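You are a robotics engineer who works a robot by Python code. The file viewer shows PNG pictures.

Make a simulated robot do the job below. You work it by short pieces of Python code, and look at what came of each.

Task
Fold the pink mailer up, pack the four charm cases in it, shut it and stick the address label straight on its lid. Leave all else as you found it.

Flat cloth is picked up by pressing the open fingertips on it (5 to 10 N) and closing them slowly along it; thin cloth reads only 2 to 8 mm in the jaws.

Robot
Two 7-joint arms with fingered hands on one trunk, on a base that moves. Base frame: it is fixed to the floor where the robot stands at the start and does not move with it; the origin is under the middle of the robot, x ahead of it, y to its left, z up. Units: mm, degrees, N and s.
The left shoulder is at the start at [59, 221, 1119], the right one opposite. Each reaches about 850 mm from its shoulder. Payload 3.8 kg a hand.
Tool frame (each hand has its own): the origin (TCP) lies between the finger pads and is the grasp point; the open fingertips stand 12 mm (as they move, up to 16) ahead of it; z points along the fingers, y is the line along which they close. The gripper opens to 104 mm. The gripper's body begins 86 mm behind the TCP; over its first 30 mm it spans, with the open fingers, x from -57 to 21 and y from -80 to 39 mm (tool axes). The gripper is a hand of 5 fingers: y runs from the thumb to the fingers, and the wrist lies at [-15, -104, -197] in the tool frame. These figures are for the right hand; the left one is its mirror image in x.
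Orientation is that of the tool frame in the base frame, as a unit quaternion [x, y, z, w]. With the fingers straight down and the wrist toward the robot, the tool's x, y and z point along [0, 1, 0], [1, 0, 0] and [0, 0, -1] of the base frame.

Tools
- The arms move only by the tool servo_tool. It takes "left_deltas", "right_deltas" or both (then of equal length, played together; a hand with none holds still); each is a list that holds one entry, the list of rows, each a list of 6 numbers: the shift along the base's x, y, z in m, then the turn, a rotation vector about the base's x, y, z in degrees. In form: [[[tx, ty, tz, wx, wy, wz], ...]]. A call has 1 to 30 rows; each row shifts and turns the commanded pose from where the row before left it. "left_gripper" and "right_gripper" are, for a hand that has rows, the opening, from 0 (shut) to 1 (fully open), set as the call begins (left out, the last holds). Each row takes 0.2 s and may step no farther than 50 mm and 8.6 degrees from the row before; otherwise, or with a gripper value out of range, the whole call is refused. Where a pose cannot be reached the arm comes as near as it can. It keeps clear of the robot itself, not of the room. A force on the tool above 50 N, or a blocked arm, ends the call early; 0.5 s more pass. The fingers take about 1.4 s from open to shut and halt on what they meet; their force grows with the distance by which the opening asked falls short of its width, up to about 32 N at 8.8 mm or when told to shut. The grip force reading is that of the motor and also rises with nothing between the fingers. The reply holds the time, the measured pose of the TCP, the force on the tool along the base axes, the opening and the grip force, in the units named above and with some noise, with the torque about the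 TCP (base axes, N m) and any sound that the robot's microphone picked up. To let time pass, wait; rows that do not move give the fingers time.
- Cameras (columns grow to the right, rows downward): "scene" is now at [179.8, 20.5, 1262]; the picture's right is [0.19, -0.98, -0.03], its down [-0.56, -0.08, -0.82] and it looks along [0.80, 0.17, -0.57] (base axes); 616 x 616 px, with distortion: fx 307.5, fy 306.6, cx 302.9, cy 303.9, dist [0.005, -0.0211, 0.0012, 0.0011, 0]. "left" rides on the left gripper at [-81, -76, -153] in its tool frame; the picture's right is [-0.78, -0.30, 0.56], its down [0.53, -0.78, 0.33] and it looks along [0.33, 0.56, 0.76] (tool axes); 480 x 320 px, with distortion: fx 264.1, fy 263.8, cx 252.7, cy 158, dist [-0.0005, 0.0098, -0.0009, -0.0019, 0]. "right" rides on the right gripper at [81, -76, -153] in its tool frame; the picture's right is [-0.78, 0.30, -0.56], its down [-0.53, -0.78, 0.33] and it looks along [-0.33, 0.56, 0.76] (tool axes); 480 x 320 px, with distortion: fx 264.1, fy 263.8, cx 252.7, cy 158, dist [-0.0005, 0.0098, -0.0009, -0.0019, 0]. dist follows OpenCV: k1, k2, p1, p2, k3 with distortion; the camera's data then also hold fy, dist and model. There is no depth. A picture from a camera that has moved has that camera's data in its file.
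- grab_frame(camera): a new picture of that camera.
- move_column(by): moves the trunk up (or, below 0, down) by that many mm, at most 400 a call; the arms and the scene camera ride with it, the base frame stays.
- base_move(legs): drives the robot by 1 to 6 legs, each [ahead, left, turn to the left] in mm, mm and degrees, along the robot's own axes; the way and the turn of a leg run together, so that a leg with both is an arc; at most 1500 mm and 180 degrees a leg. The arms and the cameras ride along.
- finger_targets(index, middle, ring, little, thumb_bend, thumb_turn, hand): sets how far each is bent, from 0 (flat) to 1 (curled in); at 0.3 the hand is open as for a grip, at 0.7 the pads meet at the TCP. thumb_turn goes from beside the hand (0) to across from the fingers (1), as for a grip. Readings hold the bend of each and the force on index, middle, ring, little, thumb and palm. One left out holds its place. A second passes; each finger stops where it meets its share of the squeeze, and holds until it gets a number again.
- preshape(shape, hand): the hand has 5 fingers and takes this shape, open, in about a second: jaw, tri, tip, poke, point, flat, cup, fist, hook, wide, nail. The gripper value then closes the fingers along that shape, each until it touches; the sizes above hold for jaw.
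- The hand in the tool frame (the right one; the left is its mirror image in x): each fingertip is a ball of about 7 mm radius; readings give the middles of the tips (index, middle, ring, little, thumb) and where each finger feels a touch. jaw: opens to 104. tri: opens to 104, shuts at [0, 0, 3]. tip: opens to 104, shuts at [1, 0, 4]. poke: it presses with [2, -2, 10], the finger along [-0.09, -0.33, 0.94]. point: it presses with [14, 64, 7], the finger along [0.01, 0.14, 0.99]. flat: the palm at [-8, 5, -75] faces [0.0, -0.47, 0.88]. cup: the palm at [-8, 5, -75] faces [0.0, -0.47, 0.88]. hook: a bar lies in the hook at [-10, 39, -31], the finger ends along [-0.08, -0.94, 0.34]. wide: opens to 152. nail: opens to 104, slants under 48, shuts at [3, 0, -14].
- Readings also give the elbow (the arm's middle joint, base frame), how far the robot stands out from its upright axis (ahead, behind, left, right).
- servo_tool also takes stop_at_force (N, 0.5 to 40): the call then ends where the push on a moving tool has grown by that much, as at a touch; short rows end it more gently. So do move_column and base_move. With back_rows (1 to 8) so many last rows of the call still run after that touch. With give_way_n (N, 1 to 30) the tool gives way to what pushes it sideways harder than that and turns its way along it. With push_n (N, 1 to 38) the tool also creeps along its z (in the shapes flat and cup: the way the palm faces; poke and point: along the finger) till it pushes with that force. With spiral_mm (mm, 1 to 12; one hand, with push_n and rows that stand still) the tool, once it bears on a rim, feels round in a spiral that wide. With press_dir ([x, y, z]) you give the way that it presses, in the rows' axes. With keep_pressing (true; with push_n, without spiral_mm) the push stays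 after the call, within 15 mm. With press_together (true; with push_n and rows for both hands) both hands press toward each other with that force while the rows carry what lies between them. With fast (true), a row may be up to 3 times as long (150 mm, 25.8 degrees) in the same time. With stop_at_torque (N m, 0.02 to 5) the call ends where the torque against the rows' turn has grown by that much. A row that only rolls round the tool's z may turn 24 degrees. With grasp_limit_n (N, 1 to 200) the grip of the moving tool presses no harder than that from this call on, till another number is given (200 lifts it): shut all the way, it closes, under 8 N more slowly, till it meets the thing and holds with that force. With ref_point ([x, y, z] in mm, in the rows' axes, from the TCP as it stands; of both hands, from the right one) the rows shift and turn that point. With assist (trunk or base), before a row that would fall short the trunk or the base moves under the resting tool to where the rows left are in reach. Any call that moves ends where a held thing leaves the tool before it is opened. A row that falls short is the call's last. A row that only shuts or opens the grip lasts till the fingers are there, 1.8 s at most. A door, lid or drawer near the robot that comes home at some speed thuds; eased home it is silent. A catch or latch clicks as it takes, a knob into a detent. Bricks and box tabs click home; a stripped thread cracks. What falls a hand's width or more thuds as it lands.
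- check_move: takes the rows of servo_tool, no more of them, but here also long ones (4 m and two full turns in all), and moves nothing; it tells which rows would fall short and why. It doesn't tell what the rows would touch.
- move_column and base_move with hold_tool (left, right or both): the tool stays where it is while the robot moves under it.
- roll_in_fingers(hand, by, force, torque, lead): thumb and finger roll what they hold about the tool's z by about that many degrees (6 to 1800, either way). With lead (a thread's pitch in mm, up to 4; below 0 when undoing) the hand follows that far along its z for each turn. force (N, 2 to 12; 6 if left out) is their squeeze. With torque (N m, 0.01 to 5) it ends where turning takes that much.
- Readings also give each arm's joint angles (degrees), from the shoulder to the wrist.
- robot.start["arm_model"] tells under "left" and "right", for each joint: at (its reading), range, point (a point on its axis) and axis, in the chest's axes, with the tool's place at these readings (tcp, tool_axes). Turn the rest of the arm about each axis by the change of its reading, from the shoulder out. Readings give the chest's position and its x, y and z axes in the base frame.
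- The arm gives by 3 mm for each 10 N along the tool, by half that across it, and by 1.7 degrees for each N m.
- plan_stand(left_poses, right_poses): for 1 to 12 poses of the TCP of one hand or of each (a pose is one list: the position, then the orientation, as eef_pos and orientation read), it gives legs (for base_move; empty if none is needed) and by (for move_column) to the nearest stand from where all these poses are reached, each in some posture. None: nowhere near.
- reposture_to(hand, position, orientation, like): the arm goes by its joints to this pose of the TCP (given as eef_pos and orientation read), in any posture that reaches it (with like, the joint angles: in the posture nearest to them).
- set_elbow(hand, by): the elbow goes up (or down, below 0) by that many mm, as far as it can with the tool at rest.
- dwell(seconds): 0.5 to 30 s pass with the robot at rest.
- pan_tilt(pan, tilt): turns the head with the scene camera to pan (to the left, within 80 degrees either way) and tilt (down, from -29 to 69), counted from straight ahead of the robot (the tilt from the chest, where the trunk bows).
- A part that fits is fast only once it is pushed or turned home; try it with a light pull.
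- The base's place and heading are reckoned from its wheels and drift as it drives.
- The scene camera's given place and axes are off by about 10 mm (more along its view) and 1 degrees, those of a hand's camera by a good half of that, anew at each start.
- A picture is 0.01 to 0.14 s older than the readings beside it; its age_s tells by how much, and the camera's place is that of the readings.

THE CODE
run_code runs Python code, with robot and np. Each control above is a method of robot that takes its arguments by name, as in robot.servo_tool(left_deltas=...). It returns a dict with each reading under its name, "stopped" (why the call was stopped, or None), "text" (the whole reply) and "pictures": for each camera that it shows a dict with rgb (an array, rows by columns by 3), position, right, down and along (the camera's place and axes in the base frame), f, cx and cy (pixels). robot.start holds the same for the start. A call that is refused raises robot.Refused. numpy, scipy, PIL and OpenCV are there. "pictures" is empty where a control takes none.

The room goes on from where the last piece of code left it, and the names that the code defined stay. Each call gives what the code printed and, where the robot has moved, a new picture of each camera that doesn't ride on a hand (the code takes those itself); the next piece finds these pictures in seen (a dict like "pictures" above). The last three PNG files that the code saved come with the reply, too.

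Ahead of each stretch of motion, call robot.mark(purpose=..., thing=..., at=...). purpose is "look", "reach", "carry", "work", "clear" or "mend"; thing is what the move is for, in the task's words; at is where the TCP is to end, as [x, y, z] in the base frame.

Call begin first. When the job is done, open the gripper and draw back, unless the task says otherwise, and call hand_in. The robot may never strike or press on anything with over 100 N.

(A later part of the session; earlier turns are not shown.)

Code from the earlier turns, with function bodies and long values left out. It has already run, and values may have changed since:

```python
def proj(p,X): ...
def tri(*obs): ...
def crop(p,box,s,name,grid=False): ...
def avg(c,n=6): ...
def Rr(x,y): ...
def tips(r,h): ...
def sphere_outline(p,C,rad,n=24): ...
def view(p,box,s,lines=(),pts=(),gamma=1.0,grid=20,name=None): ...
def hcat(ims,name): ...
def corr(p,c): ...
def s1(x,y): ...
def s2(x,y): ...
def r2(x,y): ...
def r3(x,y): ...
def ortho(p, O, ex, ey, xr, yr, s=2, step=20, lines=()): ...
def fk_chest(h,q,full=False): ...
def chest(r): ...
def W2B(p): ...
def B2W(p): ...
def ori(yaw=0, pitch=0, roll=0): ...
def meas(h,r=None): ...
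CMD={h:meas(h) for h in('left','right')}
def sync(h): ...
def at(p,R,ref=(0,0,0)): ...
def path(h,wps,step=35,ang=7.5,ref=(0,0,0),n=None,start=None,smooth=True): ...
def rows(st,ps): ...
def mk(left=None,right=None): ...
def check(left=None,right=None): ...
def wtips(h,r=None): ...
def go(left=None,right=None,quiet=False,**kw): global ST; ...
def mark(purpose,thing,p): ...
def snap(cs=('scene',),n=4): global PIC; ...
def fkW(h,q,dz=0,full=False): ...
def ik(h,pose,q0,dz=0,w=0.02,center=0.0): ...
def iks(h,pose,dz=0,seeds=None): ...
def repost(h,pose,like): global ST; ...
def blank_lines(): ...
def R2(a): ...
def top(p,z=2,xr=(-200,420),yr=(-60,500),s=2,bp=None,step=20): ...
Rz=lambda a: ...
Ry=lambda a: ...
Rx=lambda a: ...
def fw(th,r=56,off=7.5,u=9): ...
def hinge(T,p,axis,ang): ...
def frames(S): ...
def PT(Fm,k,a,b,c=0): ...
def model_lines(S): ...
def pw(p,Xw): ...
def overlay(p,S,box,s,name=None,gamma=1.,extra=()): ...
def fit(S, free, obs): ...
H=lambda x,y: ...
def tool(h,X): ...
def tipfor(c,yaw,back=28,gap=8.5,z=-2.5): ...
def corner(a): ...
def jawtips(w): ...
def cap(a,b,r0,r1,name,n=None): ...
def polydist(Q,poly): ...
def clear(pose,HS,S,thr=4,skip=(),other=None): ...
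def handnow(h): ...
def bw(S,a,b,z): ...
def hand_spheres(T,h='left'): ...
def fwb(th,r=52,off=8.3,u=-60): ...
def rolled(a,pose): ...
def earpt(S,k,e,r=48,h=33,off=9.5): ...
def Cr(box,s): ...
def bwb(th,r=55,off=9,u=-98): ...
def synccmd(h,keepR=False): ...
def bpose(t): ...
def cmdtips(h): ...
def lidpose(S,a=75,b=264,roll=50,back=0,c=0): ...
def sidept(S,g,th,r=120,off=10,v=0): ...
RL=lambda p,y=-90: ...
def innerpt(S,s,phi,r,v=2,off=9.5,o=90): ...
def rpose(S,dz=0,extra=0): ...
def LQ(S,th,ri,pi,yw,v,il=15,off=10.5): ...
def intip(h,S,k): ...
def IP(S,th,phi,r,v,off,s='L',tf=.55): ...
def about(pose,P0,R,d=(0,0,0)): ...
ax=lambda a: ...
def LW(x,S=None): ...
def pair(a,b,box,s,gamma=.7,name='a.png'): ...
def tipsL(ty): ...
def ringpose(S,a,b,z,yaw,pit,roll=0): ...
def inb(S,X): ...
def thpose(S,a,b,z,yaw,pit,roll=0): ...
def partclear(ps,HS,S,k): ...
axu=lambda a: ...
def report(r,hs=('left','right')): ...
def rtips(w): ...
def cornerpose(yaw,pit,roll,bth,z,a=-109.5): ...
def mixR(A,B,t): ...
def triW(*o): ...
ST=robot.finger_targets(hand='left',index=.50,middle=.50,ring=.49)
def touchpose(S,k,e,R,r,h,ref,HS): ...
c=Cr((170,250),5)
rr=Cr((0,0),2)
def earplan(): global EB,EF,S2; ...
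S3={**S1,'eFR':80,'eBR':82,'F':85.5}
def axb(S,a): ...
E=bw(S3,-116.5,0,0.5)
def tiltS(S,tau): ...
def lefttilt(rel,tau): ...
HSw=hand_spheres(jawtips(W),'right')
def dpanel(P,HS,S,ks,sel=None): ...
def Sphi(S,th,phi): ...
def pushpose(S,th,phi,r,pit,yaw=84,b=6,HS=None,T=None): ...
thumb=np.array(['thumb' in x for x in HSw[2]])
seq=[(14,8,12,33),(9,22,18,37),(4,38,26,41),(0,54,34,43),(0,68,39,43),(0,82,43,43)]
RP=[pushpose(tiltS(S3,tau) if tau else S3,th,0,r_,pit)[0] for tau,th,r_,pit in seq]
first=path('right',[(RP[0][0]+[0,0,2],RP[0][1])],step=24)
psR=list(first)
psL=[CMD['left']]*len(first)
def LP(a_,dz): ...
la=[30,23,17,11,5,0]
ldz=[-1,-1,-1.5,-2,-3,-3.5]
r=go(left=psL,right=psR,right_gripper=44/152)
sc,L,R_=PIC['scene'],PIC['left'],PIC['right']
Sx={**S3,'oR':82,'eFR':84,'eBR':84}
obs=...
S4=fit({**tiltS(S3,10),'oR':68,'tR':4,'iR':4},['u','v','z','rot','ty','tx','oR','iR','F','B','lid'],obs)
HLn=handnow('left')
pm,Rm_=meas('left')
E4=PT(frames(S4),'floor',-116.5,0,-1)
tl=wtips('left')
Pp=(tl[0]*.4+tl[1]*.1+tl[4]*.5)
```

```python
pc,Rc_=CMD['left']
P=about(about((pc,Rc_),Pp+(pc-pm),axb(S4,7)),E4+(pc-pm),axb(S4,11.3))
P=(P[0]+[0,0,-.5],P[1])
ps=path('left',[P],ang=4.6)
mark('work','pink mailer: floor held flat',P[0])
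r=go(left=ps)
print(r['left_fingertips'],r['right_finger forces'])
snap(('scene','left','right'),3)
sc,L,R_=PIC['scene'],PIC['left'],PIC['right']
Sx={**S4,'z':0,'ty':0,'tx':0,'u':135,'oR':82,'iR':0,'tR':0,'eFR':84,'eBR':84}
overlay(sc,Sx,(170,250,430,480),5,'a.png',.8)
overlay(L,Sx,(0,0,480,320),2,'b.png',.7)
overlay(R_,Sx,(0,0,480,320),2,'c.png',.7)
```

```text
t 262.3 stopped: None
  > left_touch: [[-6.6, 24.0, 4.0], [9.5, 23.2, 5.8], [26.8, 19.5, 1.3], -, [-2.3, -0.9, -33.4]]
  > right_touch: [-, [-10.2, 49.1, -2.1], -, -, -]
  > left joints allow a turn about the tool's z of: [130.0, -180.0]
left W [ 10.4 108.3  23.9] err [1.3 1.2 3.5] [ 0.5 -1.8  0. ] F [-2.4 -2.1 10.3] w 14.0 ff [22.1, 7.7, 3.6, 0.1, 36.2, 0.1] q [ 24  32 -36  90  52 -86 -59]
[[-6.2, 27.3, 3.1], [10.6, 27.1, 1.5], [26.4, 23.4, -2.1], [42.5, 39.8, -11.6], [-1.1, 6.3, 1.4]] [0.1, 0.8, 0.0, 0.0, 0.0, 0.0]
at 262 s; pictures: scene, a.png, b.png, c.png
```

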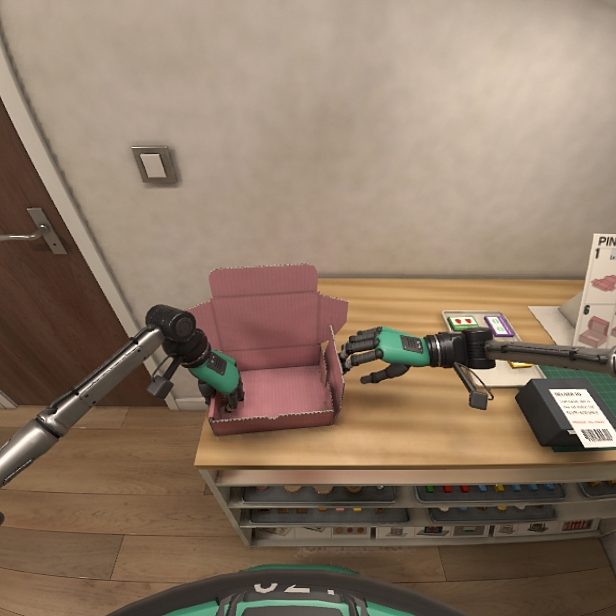

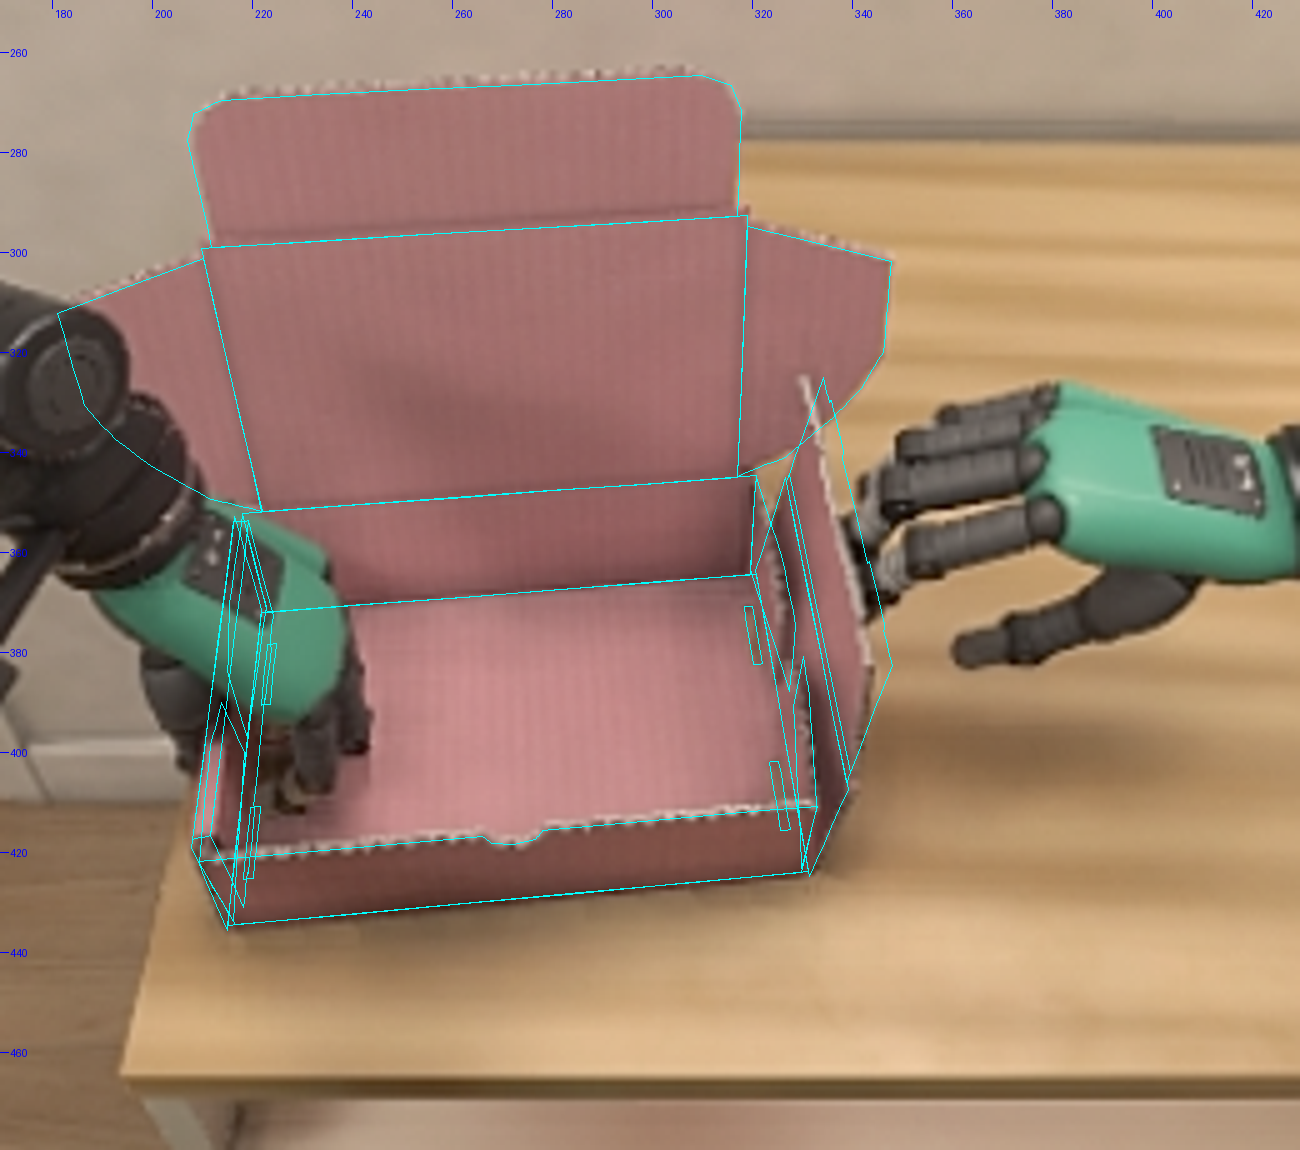

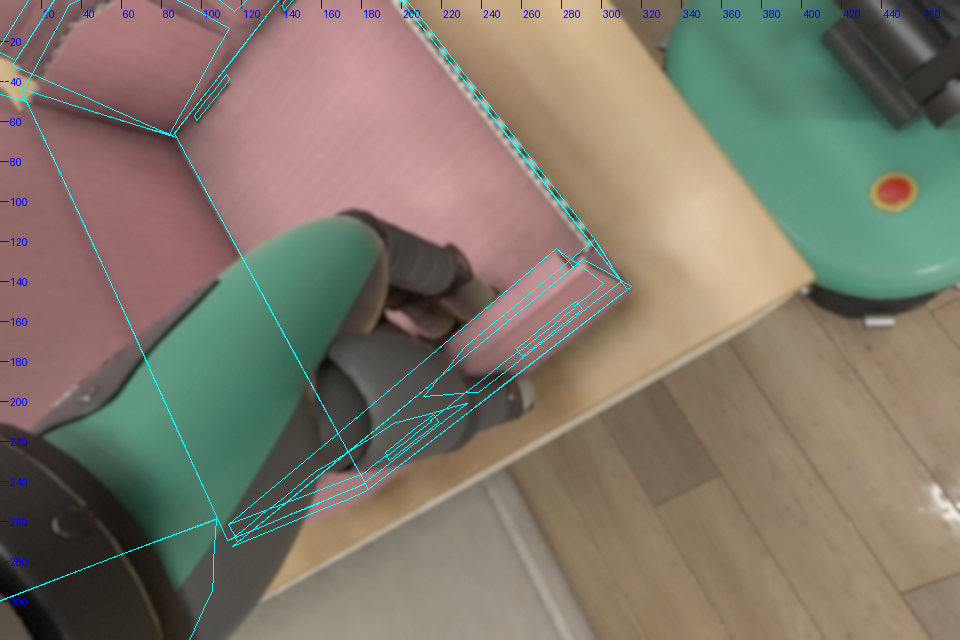

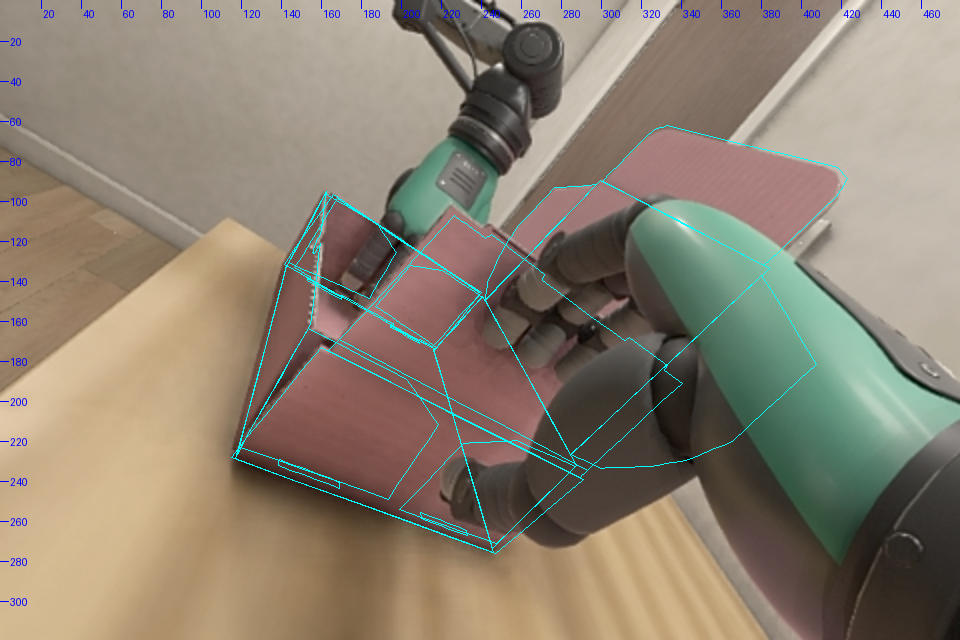

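```python
S5={**Sx,'u':135.2,'v':138.8,'F':84.5,'B':86.5,'eFR':88,'eBR':88}
HLn=handnow('left');q=np.array(ST['right_joint angles']);RO=[]
for th,phi,r_,pit in[(87,12,44,43),(88,32,42,41),(88,55,40,38),(88,75,38.5,34),(88,90,38.5,27),(88,105,40.5,16),(88,120,45,2),(88,135,50.5,-10)]:
    P,S_,d=pushpose(S5,th,phi,r_,pit,yaw=np.interp(phi,[0,90],[82,87]),b=8)
    q,er=ik('right',P,q);RO.append(P)
    print(th,phi,P[0].round(),d,'thumb',dpanel(P,HSw,S_,['oR','tR'],thumb),q.round(),round(er,1),clear(P,HSw,S_,thr=6,skip=('iR','oR','tR'),other=(meas('left'),HLn)))
psO=path('right',RO,step=9,ang=5.5);print(len(psO));check(right=psO)
```

```text
87 12 [279. 147. 105.] (-0.0, 'indextip', 'iR[236.0, -9.0]') thumb (37.0, 'thumbtip', 'tR[194.0, -8.0]') [  71.   42. -114.   69.   12.   60.   49.] 0.0 {}
88 32 [262. 146. 102.] (0.0, 'indextip', 'iR[234.0, -9.0]') thumb (22.5, 'thumbtip', 'tR[187.0, -8.0]') [  72.   41. -115.   70.   11.   57.   51.] 0.0 {}
88 55 [248. 145.  93.] (0.0, 'indextip', 'iR[233.0, -9.0]') thumb (8.2, 'thumbtip', 'tR[179.0, -7.0]') [  73.   38. -116.   69.    9.   54.   52.] 0.0 {}
88 75 [240. 145.  83.] (-0.0, 'indextip', 'iR[231.0, -9.0]') thumb (2.2, 'thumbtip', 'oR[178.0, -6.0]') [  74.   36. -118.   69.    7.   51.   54.] 0.0 {'eFR': ('thumbtip', 5.8)}
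88 90 [237. 145.  75.] (0.0, 'indextip', 'iR[231.0, -9.0]') thumb (1.5, 'thumbtip', 'oR[173.0, -6.0]') [  79.   34. -123.   72.    3.   46.   59.] 0.0 {'eFR': ('thumbtip', 4.5)}
88 105 [235. 144.  69.] (-0.0, 'indextip', 'iR[233.0, -9.0]') thumb (1.9, 'thumbtip', 'oR[172.0, -6.0]') [  87.   30. -131.   77.   -1.   37.   67.] 0.0 {'eFR': ('thumbtip', 4.8)}
88 120 [233. 144.  63.] (-0.0, 'indextip', 'iR[238.0, -9.0]') thumb (1.4, 'thumbtip', 'oR[173.0, -6.0]') [  97.   20. -143.   80.   -4.   29.   80.] 0.0 {'eFR': ('thumbtip', 4.3)}
88 135 [232. 144.  53.] (-0.0, 'middletip', 'iR[242.0, 8.0]') thumb (1.3, 'thumbtip', 'oR[170.0, -6.0]') [ 101.   11. -147.   80.  -17.   27.   99.] 0.0 {'eFR': ('thumbtip', 4.0)}
16
CHECK every row is in reach
right fingertips at the last pose, as now bent (base frame): [[581.0, 400.0, 894.0], [597.0, 405.0, 894.0], [614.0, 408.0, 898.0], [627.0, 415.0, 909.0], [597.0, 346.0, 906.0]]
at 262 s; pictures: scene
```

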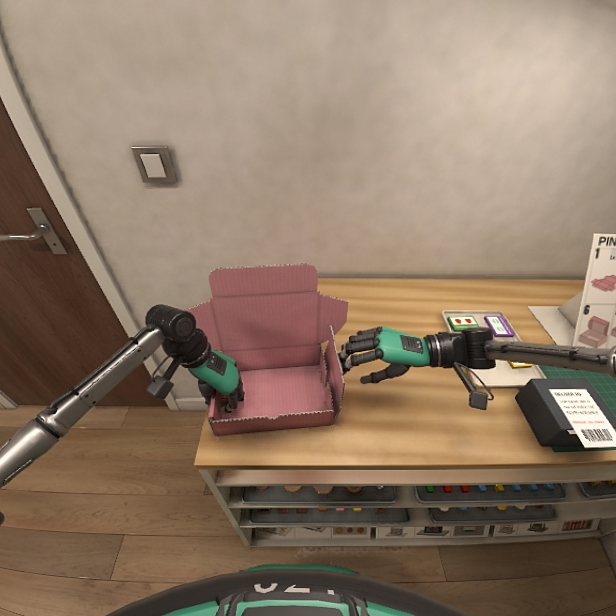

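```python
ps1=path('right',RO[:5],step=11,ang=5.5)
mark('work','pink mailer: right wall rolled over the ears',RO[4][0])
r=go(right=ps1)
print(r['left_contact_force'],r['right_fingertips'])
snap(('scene','left','right'),3)
sc,L,R_=PIC['scene'],PIC['left'],PIC['right']
Sx=Sphi(S5,88,90)
overlay(sc,Sx,(170,250,430,480),5,'a.png',.8)
overlay(R_,Sx,(60,60,360,320),4,'c.png',.7)
```

```text
t 264.4 stopped: None
  > left_touch: [[-5.8, 24.1, 3.9], [8.6, 23.0, 5.4], [26.3, 19.3, 1.3], -, [-2.3, -0.7, -31.7]]
  > right_touch: [-, [-7.8, 26.9, 10.7], -, -, -]
  > right joints allow a turn about the tool's z of: [230.0, -260.0]
right W [236.5 142.7  75.9] err [-0.8 -1.9  0.5] [ 0.6 -1.4 -0.3] F [0.5 0.6 1.9] w 44.7 ff [0.0, 2.5, 0.1, 0.0, 0.1, 0.0] q [  80   35 -122   75    1   44   60]
[-2.6, 2.4, 10.2] [[5.7, 30.4, 4.7], [-11.2, 28.6, 2.5], [-28.1, 28.9, 0.3], [-42.2, 31.5, -11.7], [0.3, -30.4, 2.6]]
at 264 s; pictures: scene, a.png, c.png
```

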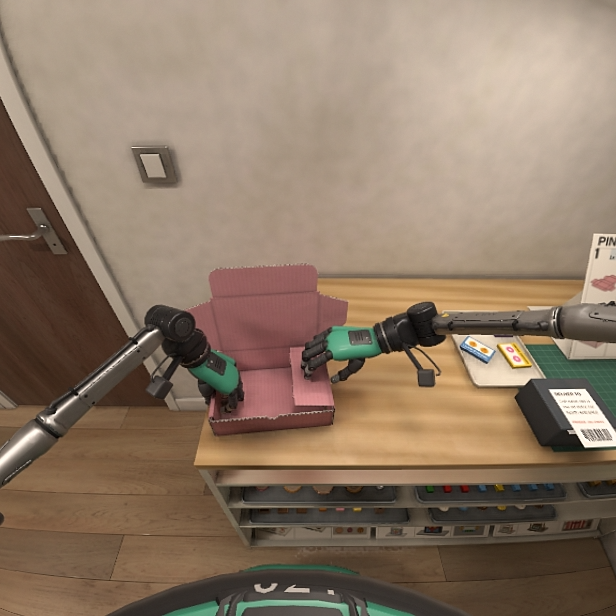

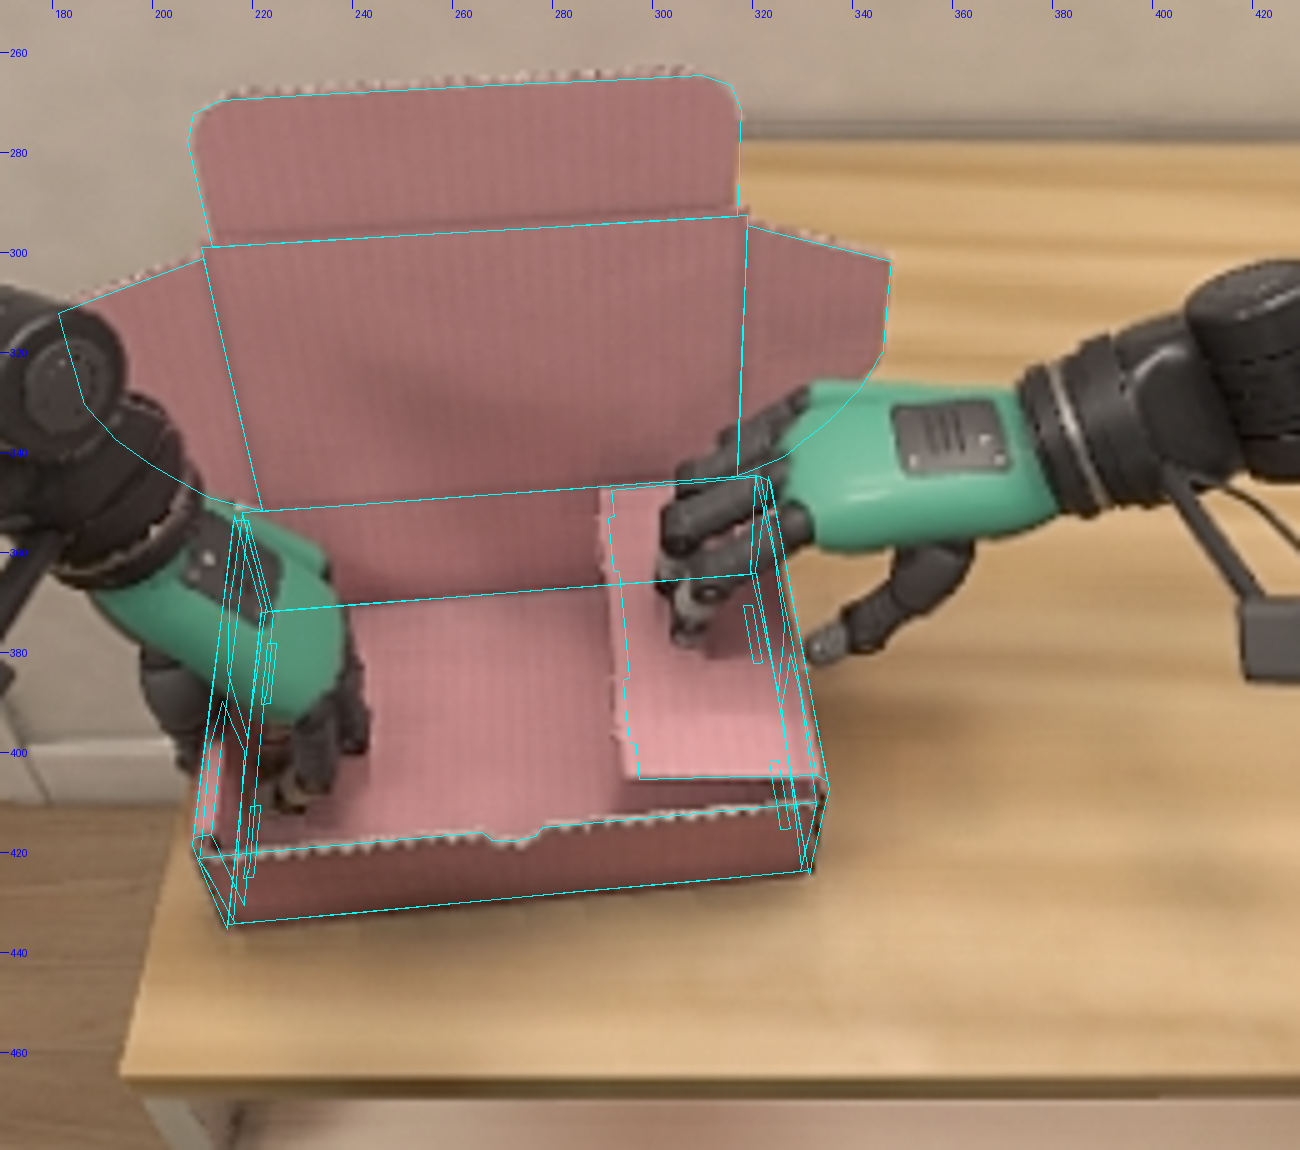

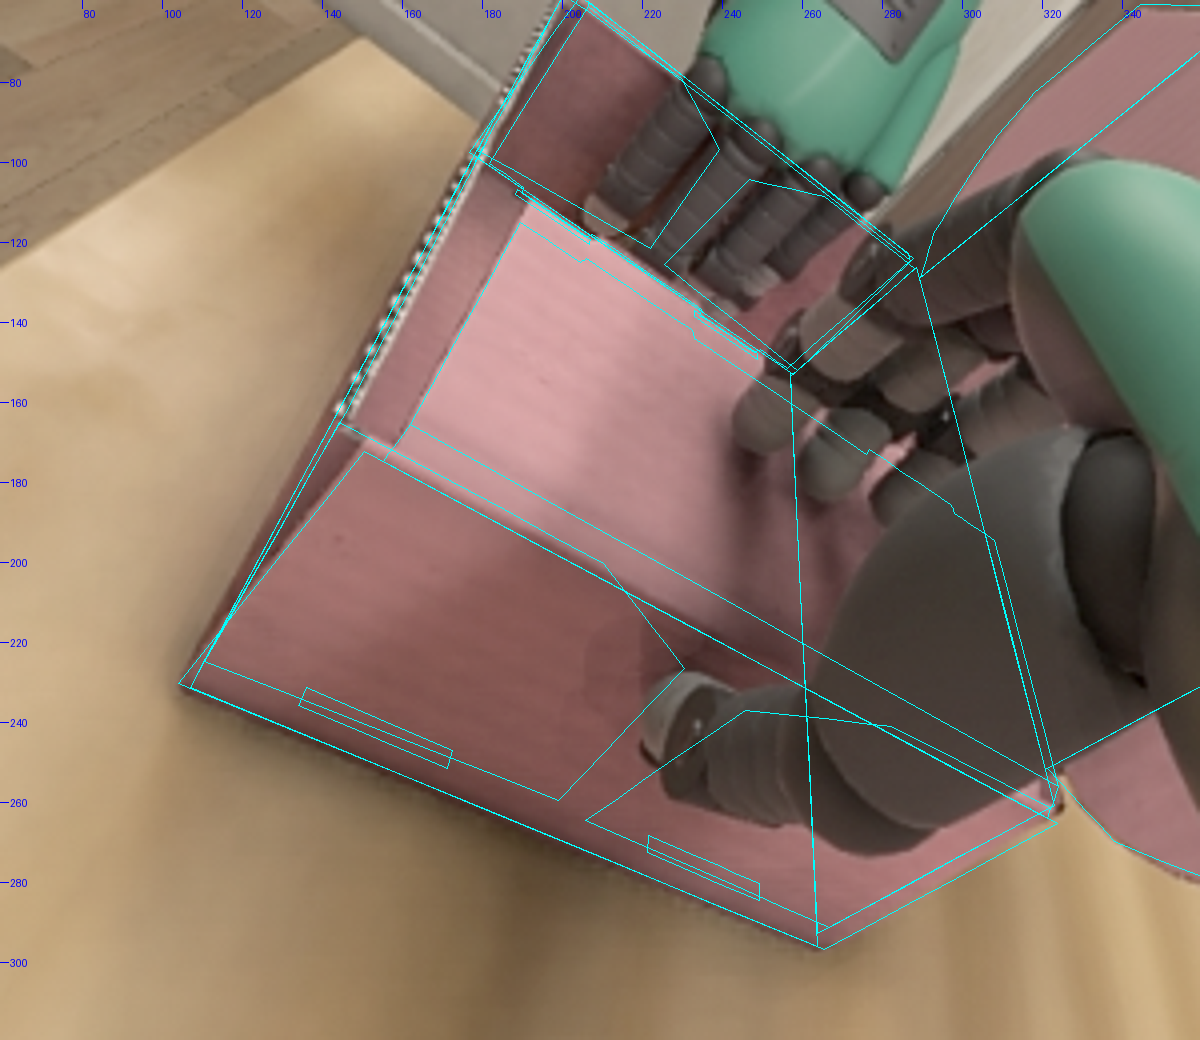

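```python
ps2=path('right',[(P[0]+[-1,0,0],P[1]) for P in RO[5:]],step=9,ang=5.5)
mark('work','pink mailer: right wall rolled over the ears',RO[-1][0])
r=go(right=ps2)
print(r['left_contact_force'],r['right_fingertips'])
snap(('scene','left','right'),3)
sc,L,R_=PIC['scene'],PIC['left'],PIC['right']
Sx=Sphi(S5,88,135)
overlay(sc,Sx,(170,250,430,480),5,'a.png',.8)
view(L,(0,0,300,160),4,gamma=.7,name='b.png')
overlay(R_,Sx,(60,60,360,320),4,'c.png',.7)
```

```text
t 266.3 stopped: None
  > left_touch: [[-6.4, 23.5, 4.3], [8.5, 23.5, 5.9], [26.7, 19.1, 0.9], -, [-2.1, -0.3, -32.0]]
  > right_touch: [-, [-15.7, 29.3, 13.3], -, -, -]
  > right joints allow a turn about the tool's z of: [10.0, -80.0]
right W [231.  141.8  54. ] err [-0.2 -2.2  0.5] [ 0.4 -1.1  0.1] F [-1.6  0.5  2.2] w 44.7 ff [0.0, 2.5, 0.1, 0.1, 0.0, 0.0] q [  98   14 -142   80  -32   27  110]
[-0.5, 3.0, 10.6] [[5.9, 28.7, 3.7], [-11.4, 29.6, 3.8], [-28.1, 28.9, 0.3], [-42.2, 31.5, -11.7], [0.3, -30.4, 2.6]]
at 266 s; pictures: scene, a.png, b.png, c.png
```

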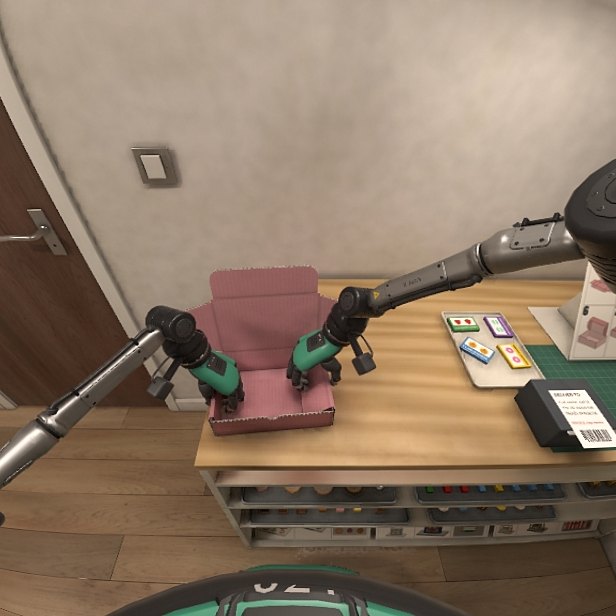

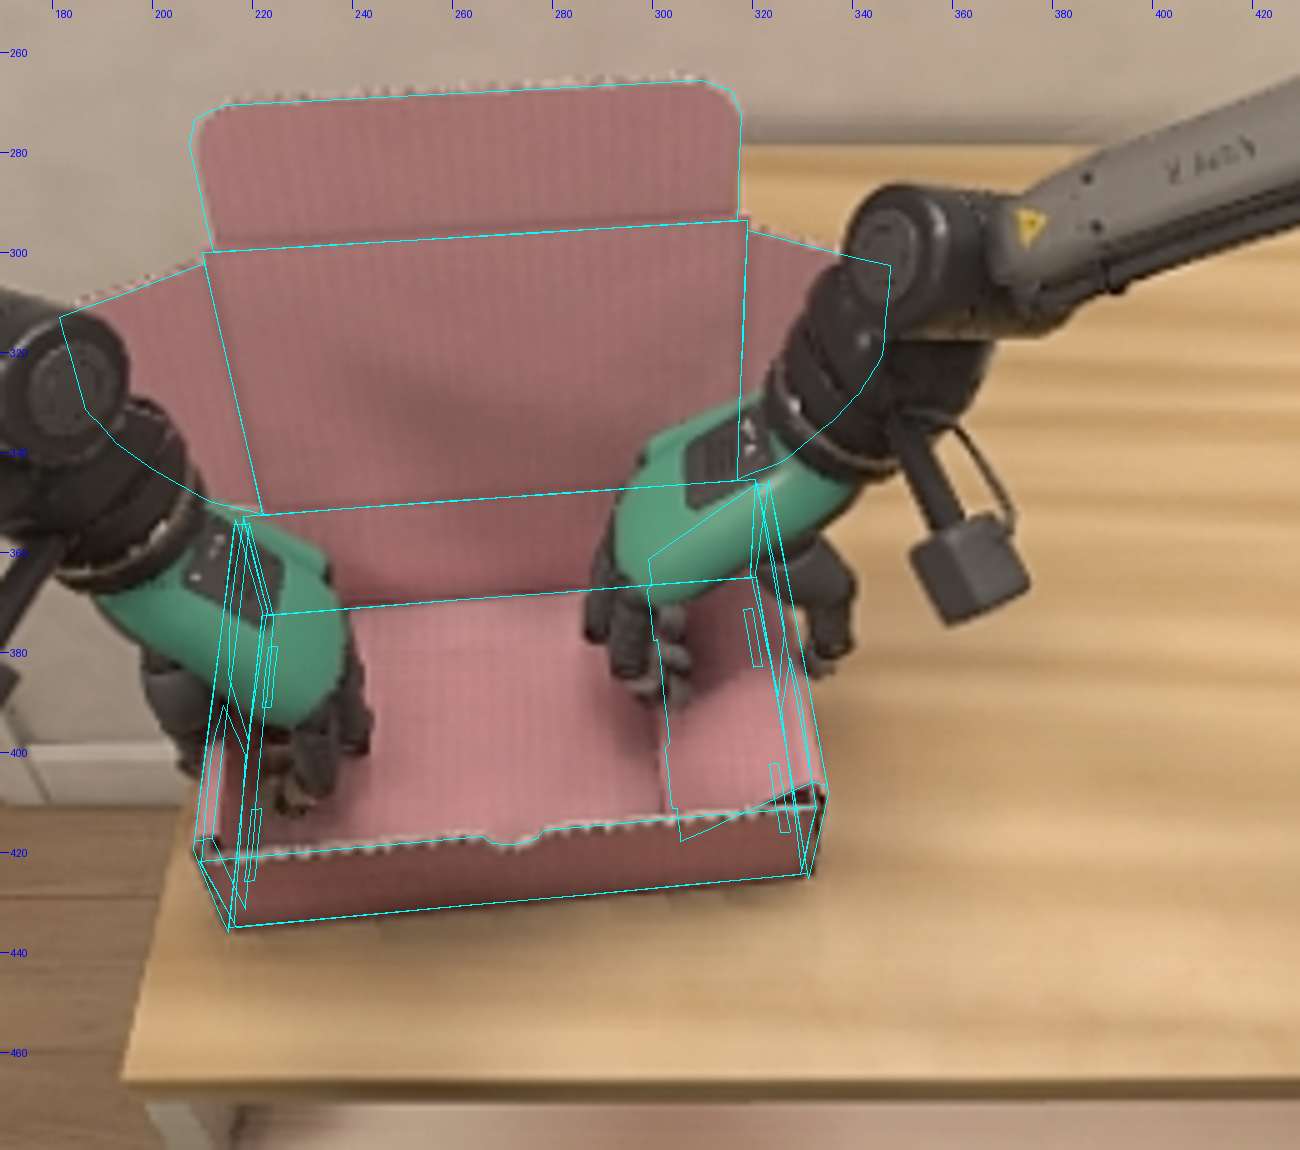

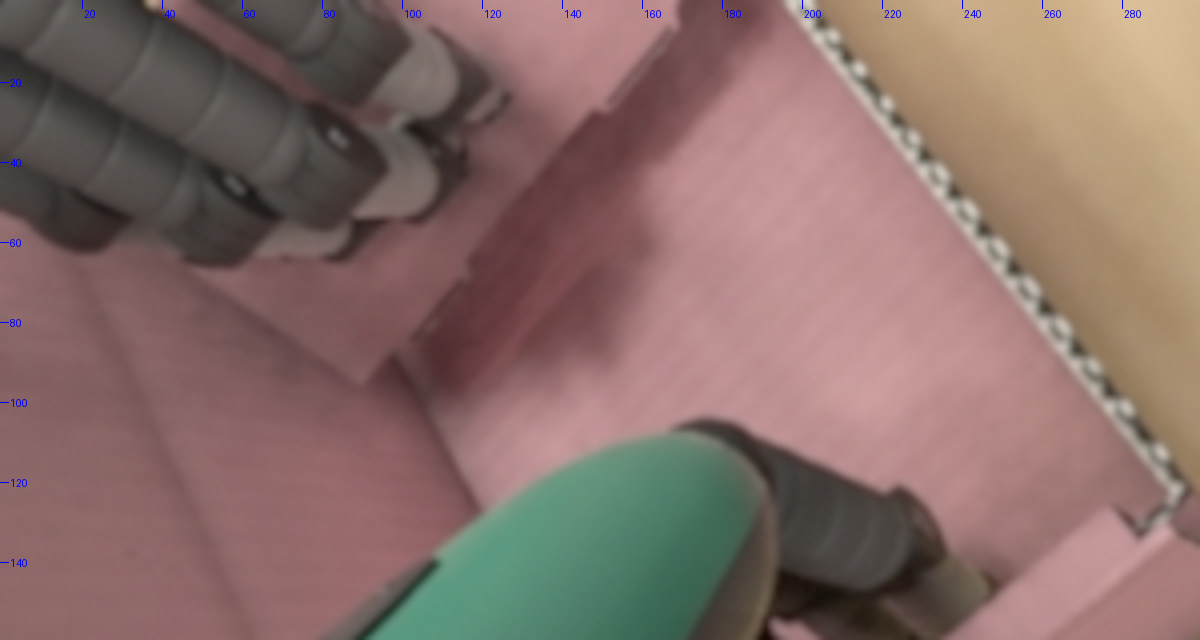

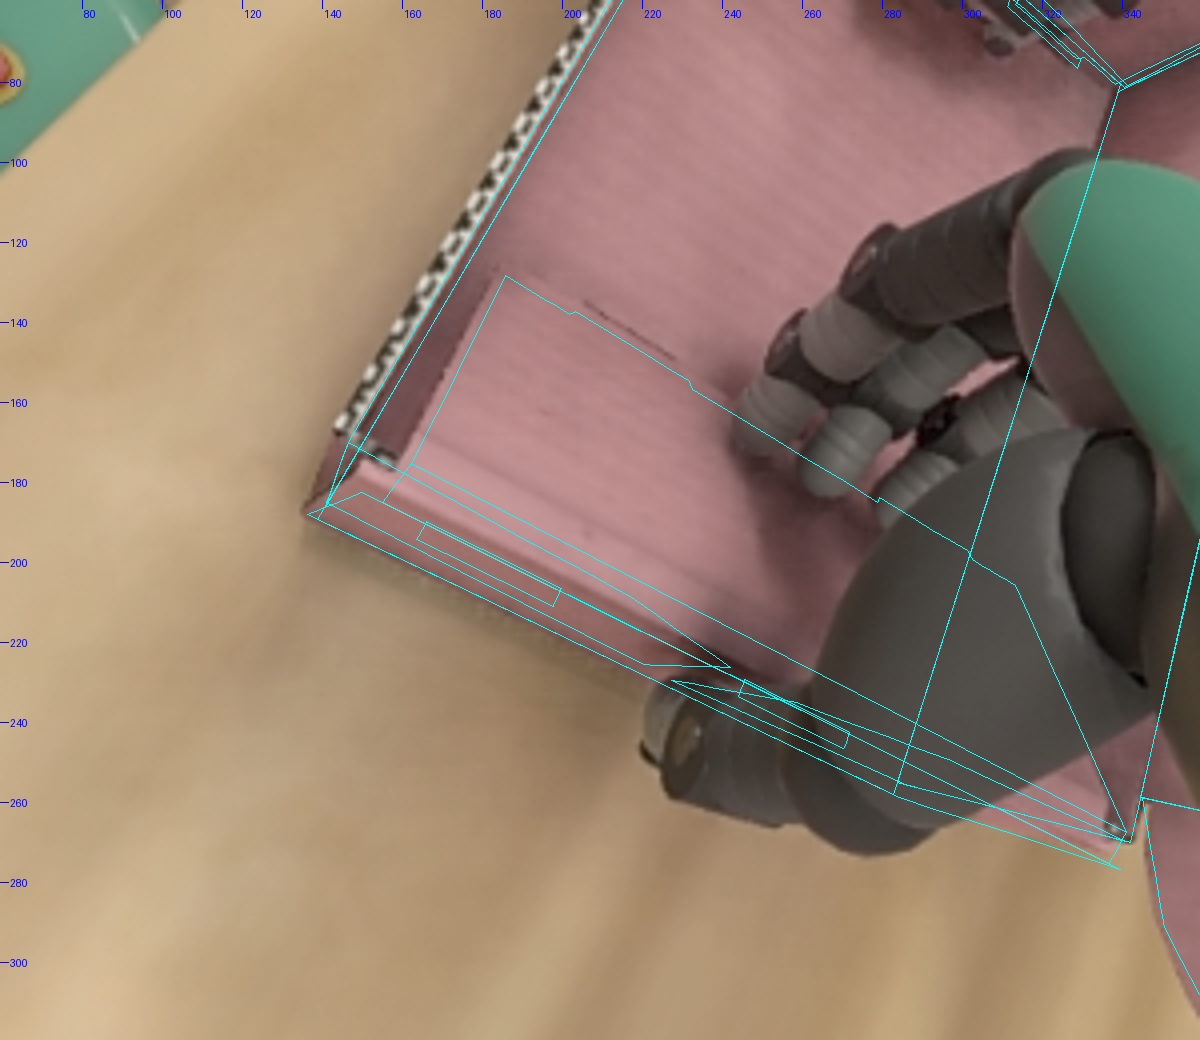

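```python
tg=(bw(S5,110,2,29),ori(89+S5['rot'],-5,0))
p,R=CMD['right'];print(inb(S5,p).round(1))
mid=(bw(S5,101,2,39),mixR(R,tg[1],.5))
ps=path('right',[mid,tg],step=5.5)
check(right=ps)
mark('work','pink mailer: right inner wall against the ears',tg[0])
r=go(right=ps+[tg]*3,right_gripper=0.0,grasp_limit_n=30)
print(r['left_contact_force'],r['right_fingertips'],r['right_grasp_force'])
snap(('scene','left','right'),2)
sc,L,R_=PIC['scene'],PIC['left'],PIC['right']
Sx={**S5,'oR':90,'tR':68,'iR':112}
overlay(sc,Sx,(170,250,430,480),5,'a.png',.8)
view(L,(0,0,300,160),4,gamma=.7,name='b.png')
view(R_,(60,60,360,320),4,gamma=.7,name='c.png')
```

```text
[[96.  -4.3 52. ]]
CHECK every row is in reach
right fingertips at the last pose, as now bent (base frame): [[589.0, 391.0, 872.0], [605.0, 395.0, 872.0], [622.0, 398.0, 876.0], [635.0, 404.0, 888.0], [607.0, 335.0, 879.0]]
t 268.6 stopped: None
  > left_mean force: [-0.17, 1.09, 10.82]
  > left_touch: [[-5.8, 24.5, 3.6], [8.7, 22.5, 5.7], [27.3, 18.6, 1.4], -, [-1.5, 0.5, -31.5]]
  > right_mean force: [-0.66, 1.23, 5.5]
  > right_touch: [[6.6, 13.3, 4.7], [-11.0, 12.8, 5.1], [-28.0, 12.5, 2.5], -, [-0.7, -9.4, 0.7]]
  > right joints allow a turn about the tool's z of: [20.0, -70.0]
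right W [243.8 149.5  31.6] err [-0.6 -2.2  2.6] [ 0.6 -1.2  0.2] F [-0.5  0.3  5.6] w 23.5 ff [9.3, 2.2, 0.6, 0.0, 11.0, 0.0] q [  88   21 -131   75  -39   33  103]
[-0.2, 2.4, 11.2] [[6.4, 17.0, 3.3], [-10.9, 18.8, 3.2], [-28.0, 17.5, 0.3], [-42.1, 17.2, -12.4], [-0.3, -14.2, 1.8]] 16.8
at 269 s; pictures: scene, a.png, b.png, c.png
```

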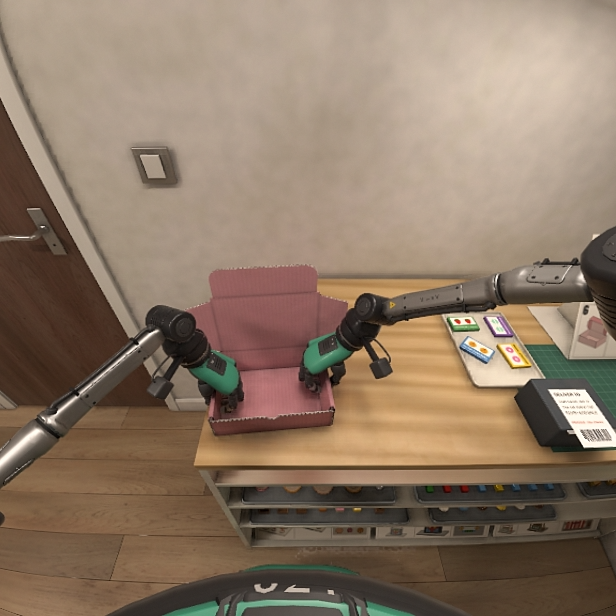

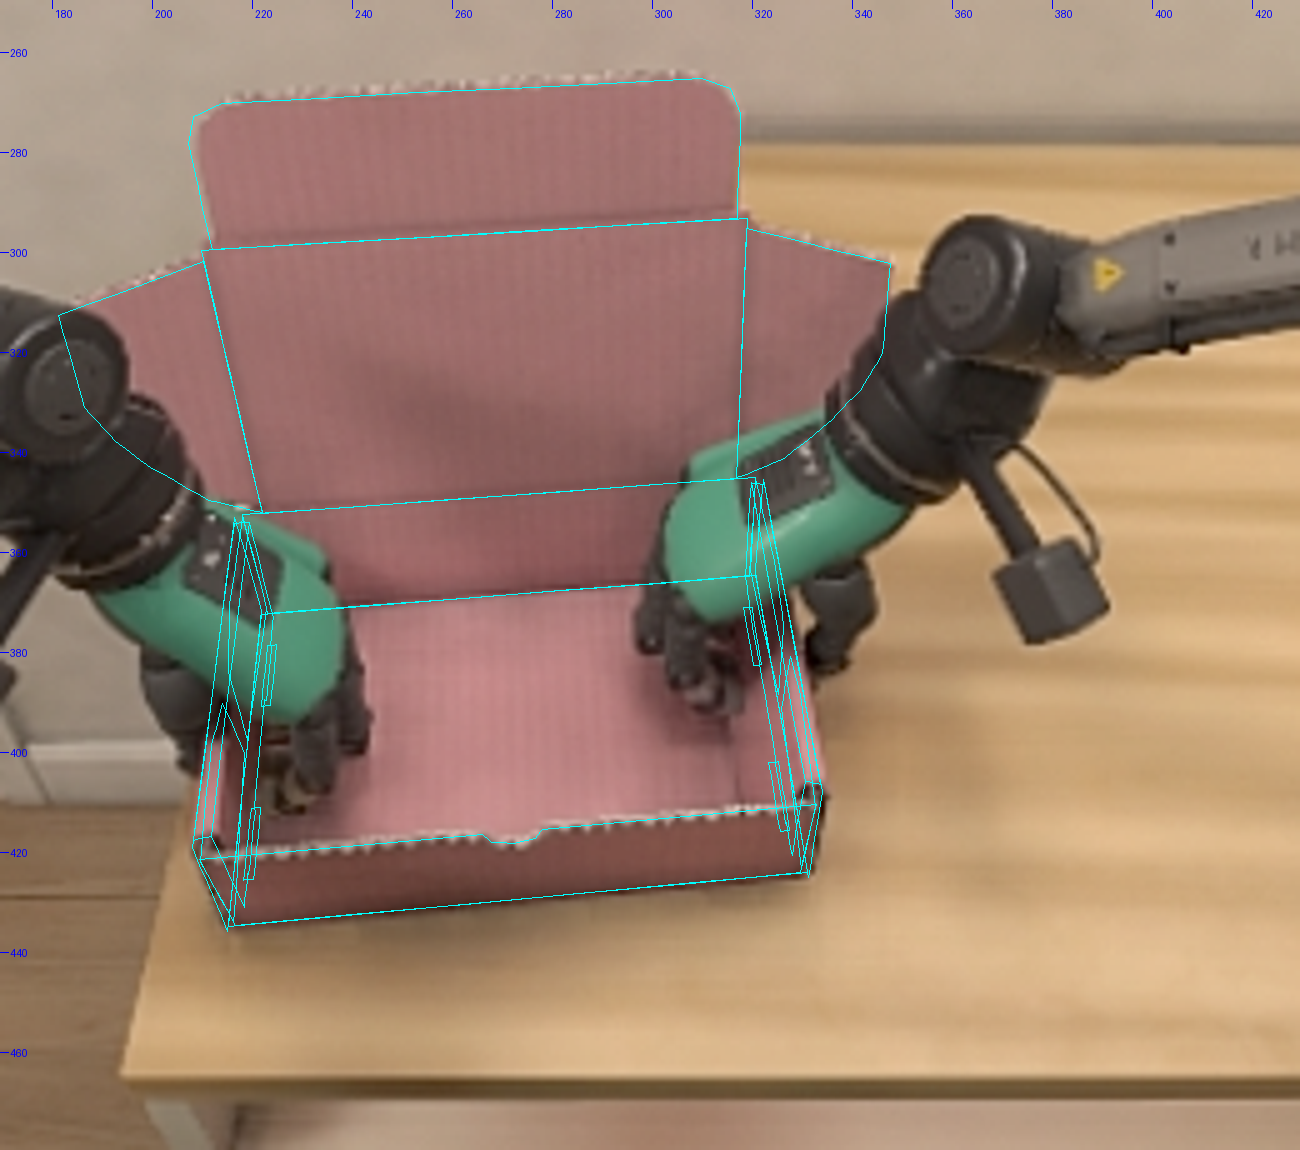

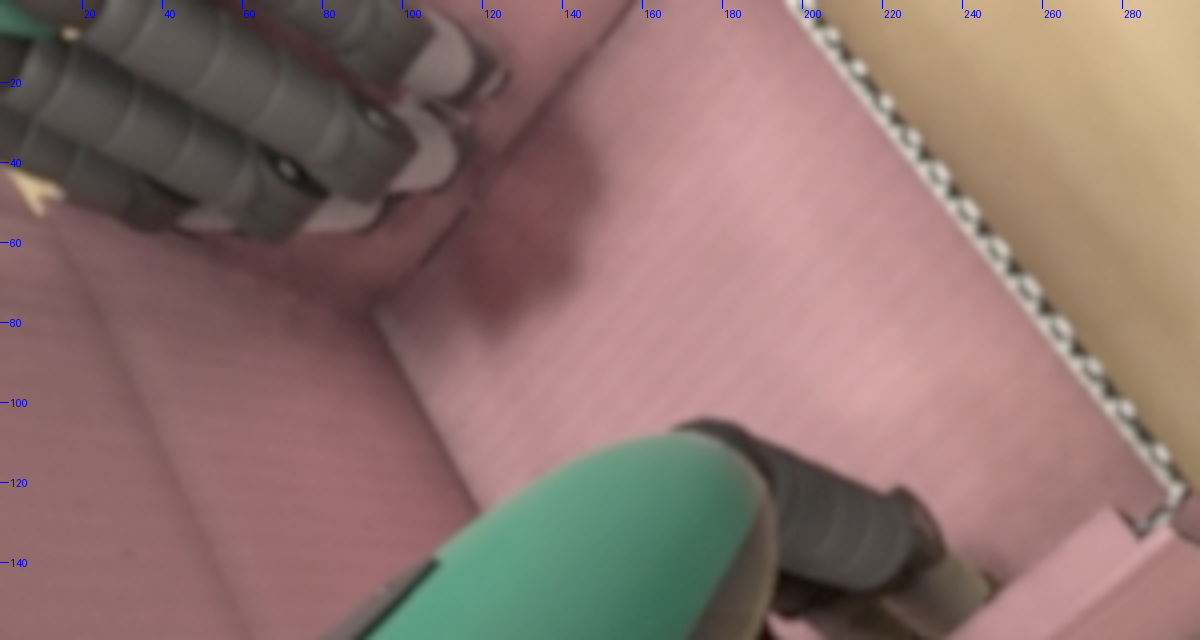

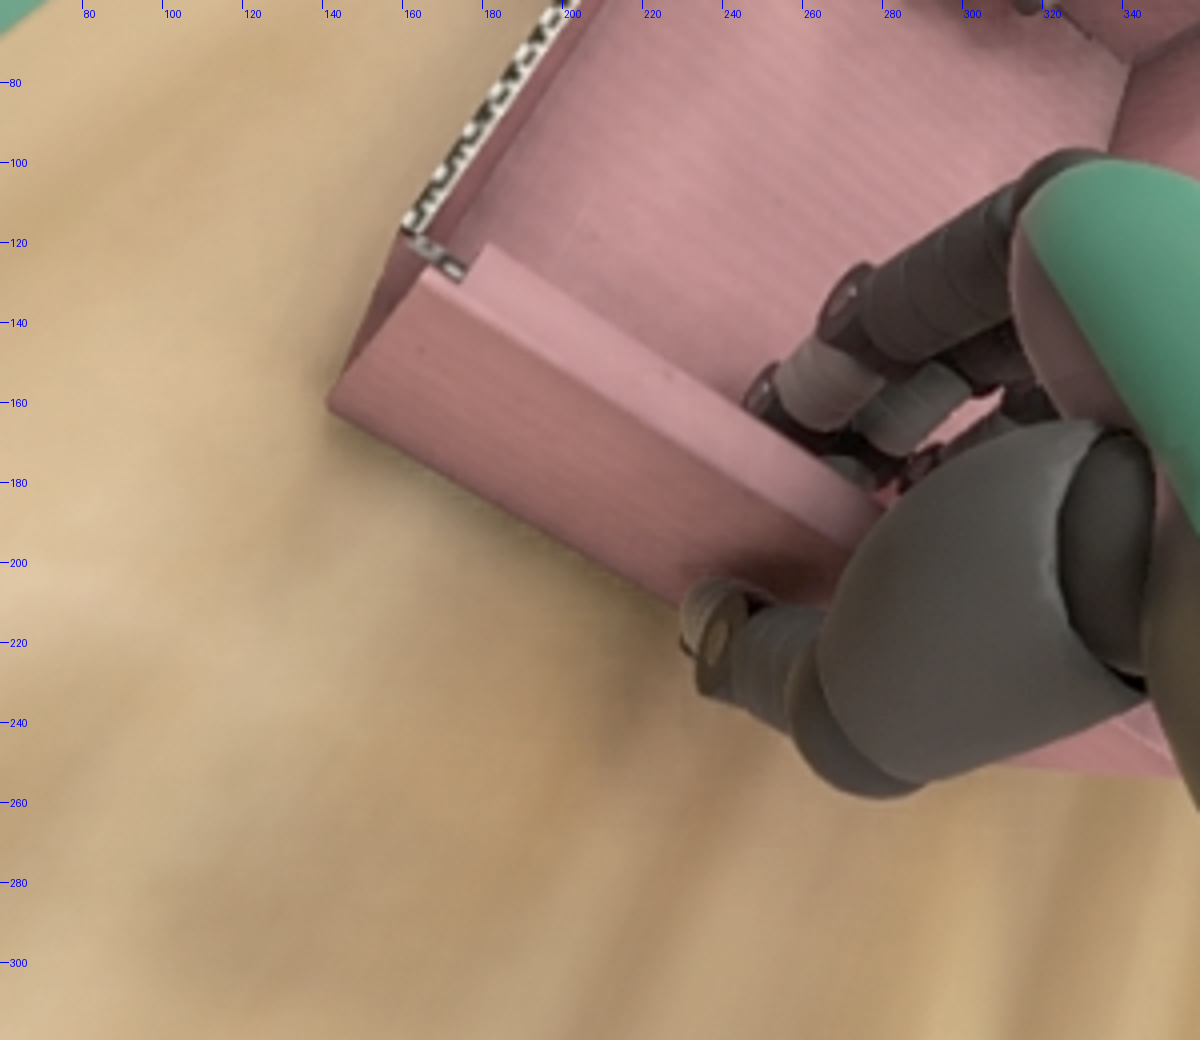

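```python
ST=robot.dwell(seconds=1.0);report(ST)
print(ST['right_fingertips'],ST['right_grasp_force'])
snap(('scene','left','right'),2)
sc,L,R_=PIC['scene'],PIC['left'],PIC['right']
overlay(sc,Sx,(170,250,430,480),5,'a.png',.8)
view(L,(0,0,300,160),4,gamma=.7,name='b.png')
view(R_,(60,60,360,320),4,gamma=.7,name='c.png')
```

```text
t 270.6 stopped: None
  > left_mean force: [-0.04, 2.93, 10.73]
  > left_touch: [[-5.8, 25.2, 4.3], [9.5, 22.7, 6.2], [27.1, 19.3, 1.2], -, [-2.2, 0.0, -29.8]]
  > right_mean force: [0.72, -6.53, 6.27]
  > right_touch: [[4.5, 6.1, 2.6], [-10.1, 7.0, 1.5], [-27.0, 5.9, 0.1], -, [-0.2, -3.8, 0.1]]
left W [  9.7 108.5  23.7] err [0.6 1.3 3.3] [ 0.6 -1.5  0.1] F [-2.2 -0.  10.5] w 13.9 ff [21.4, 6.7, 3.3, 0.0, 34.4, 0.1] q [ 24  32 -36  90  52 -86 -59]
right W [247.5 149.3  30.4] err [ 3.1 -2.4  1.4] [ 0.6 -1.5  0.2] F [ 7.  -0.2  5.8] w 11.3 ff [13.0, 4.5, 1.7, 0.0, 25.7, 0.1] q [  88   22 -131   75  -39   33  103]
[[5.5, 10.0, 3.7], [-10.7, 11.2, 2.6], [-27.4, 11.1, -1.2], [-41.8, 11.9, -11.7], [0.1, -7.8, 1.0]] 29.7
at 271 s; pictures: scene, a.png, b.png, c.png
```

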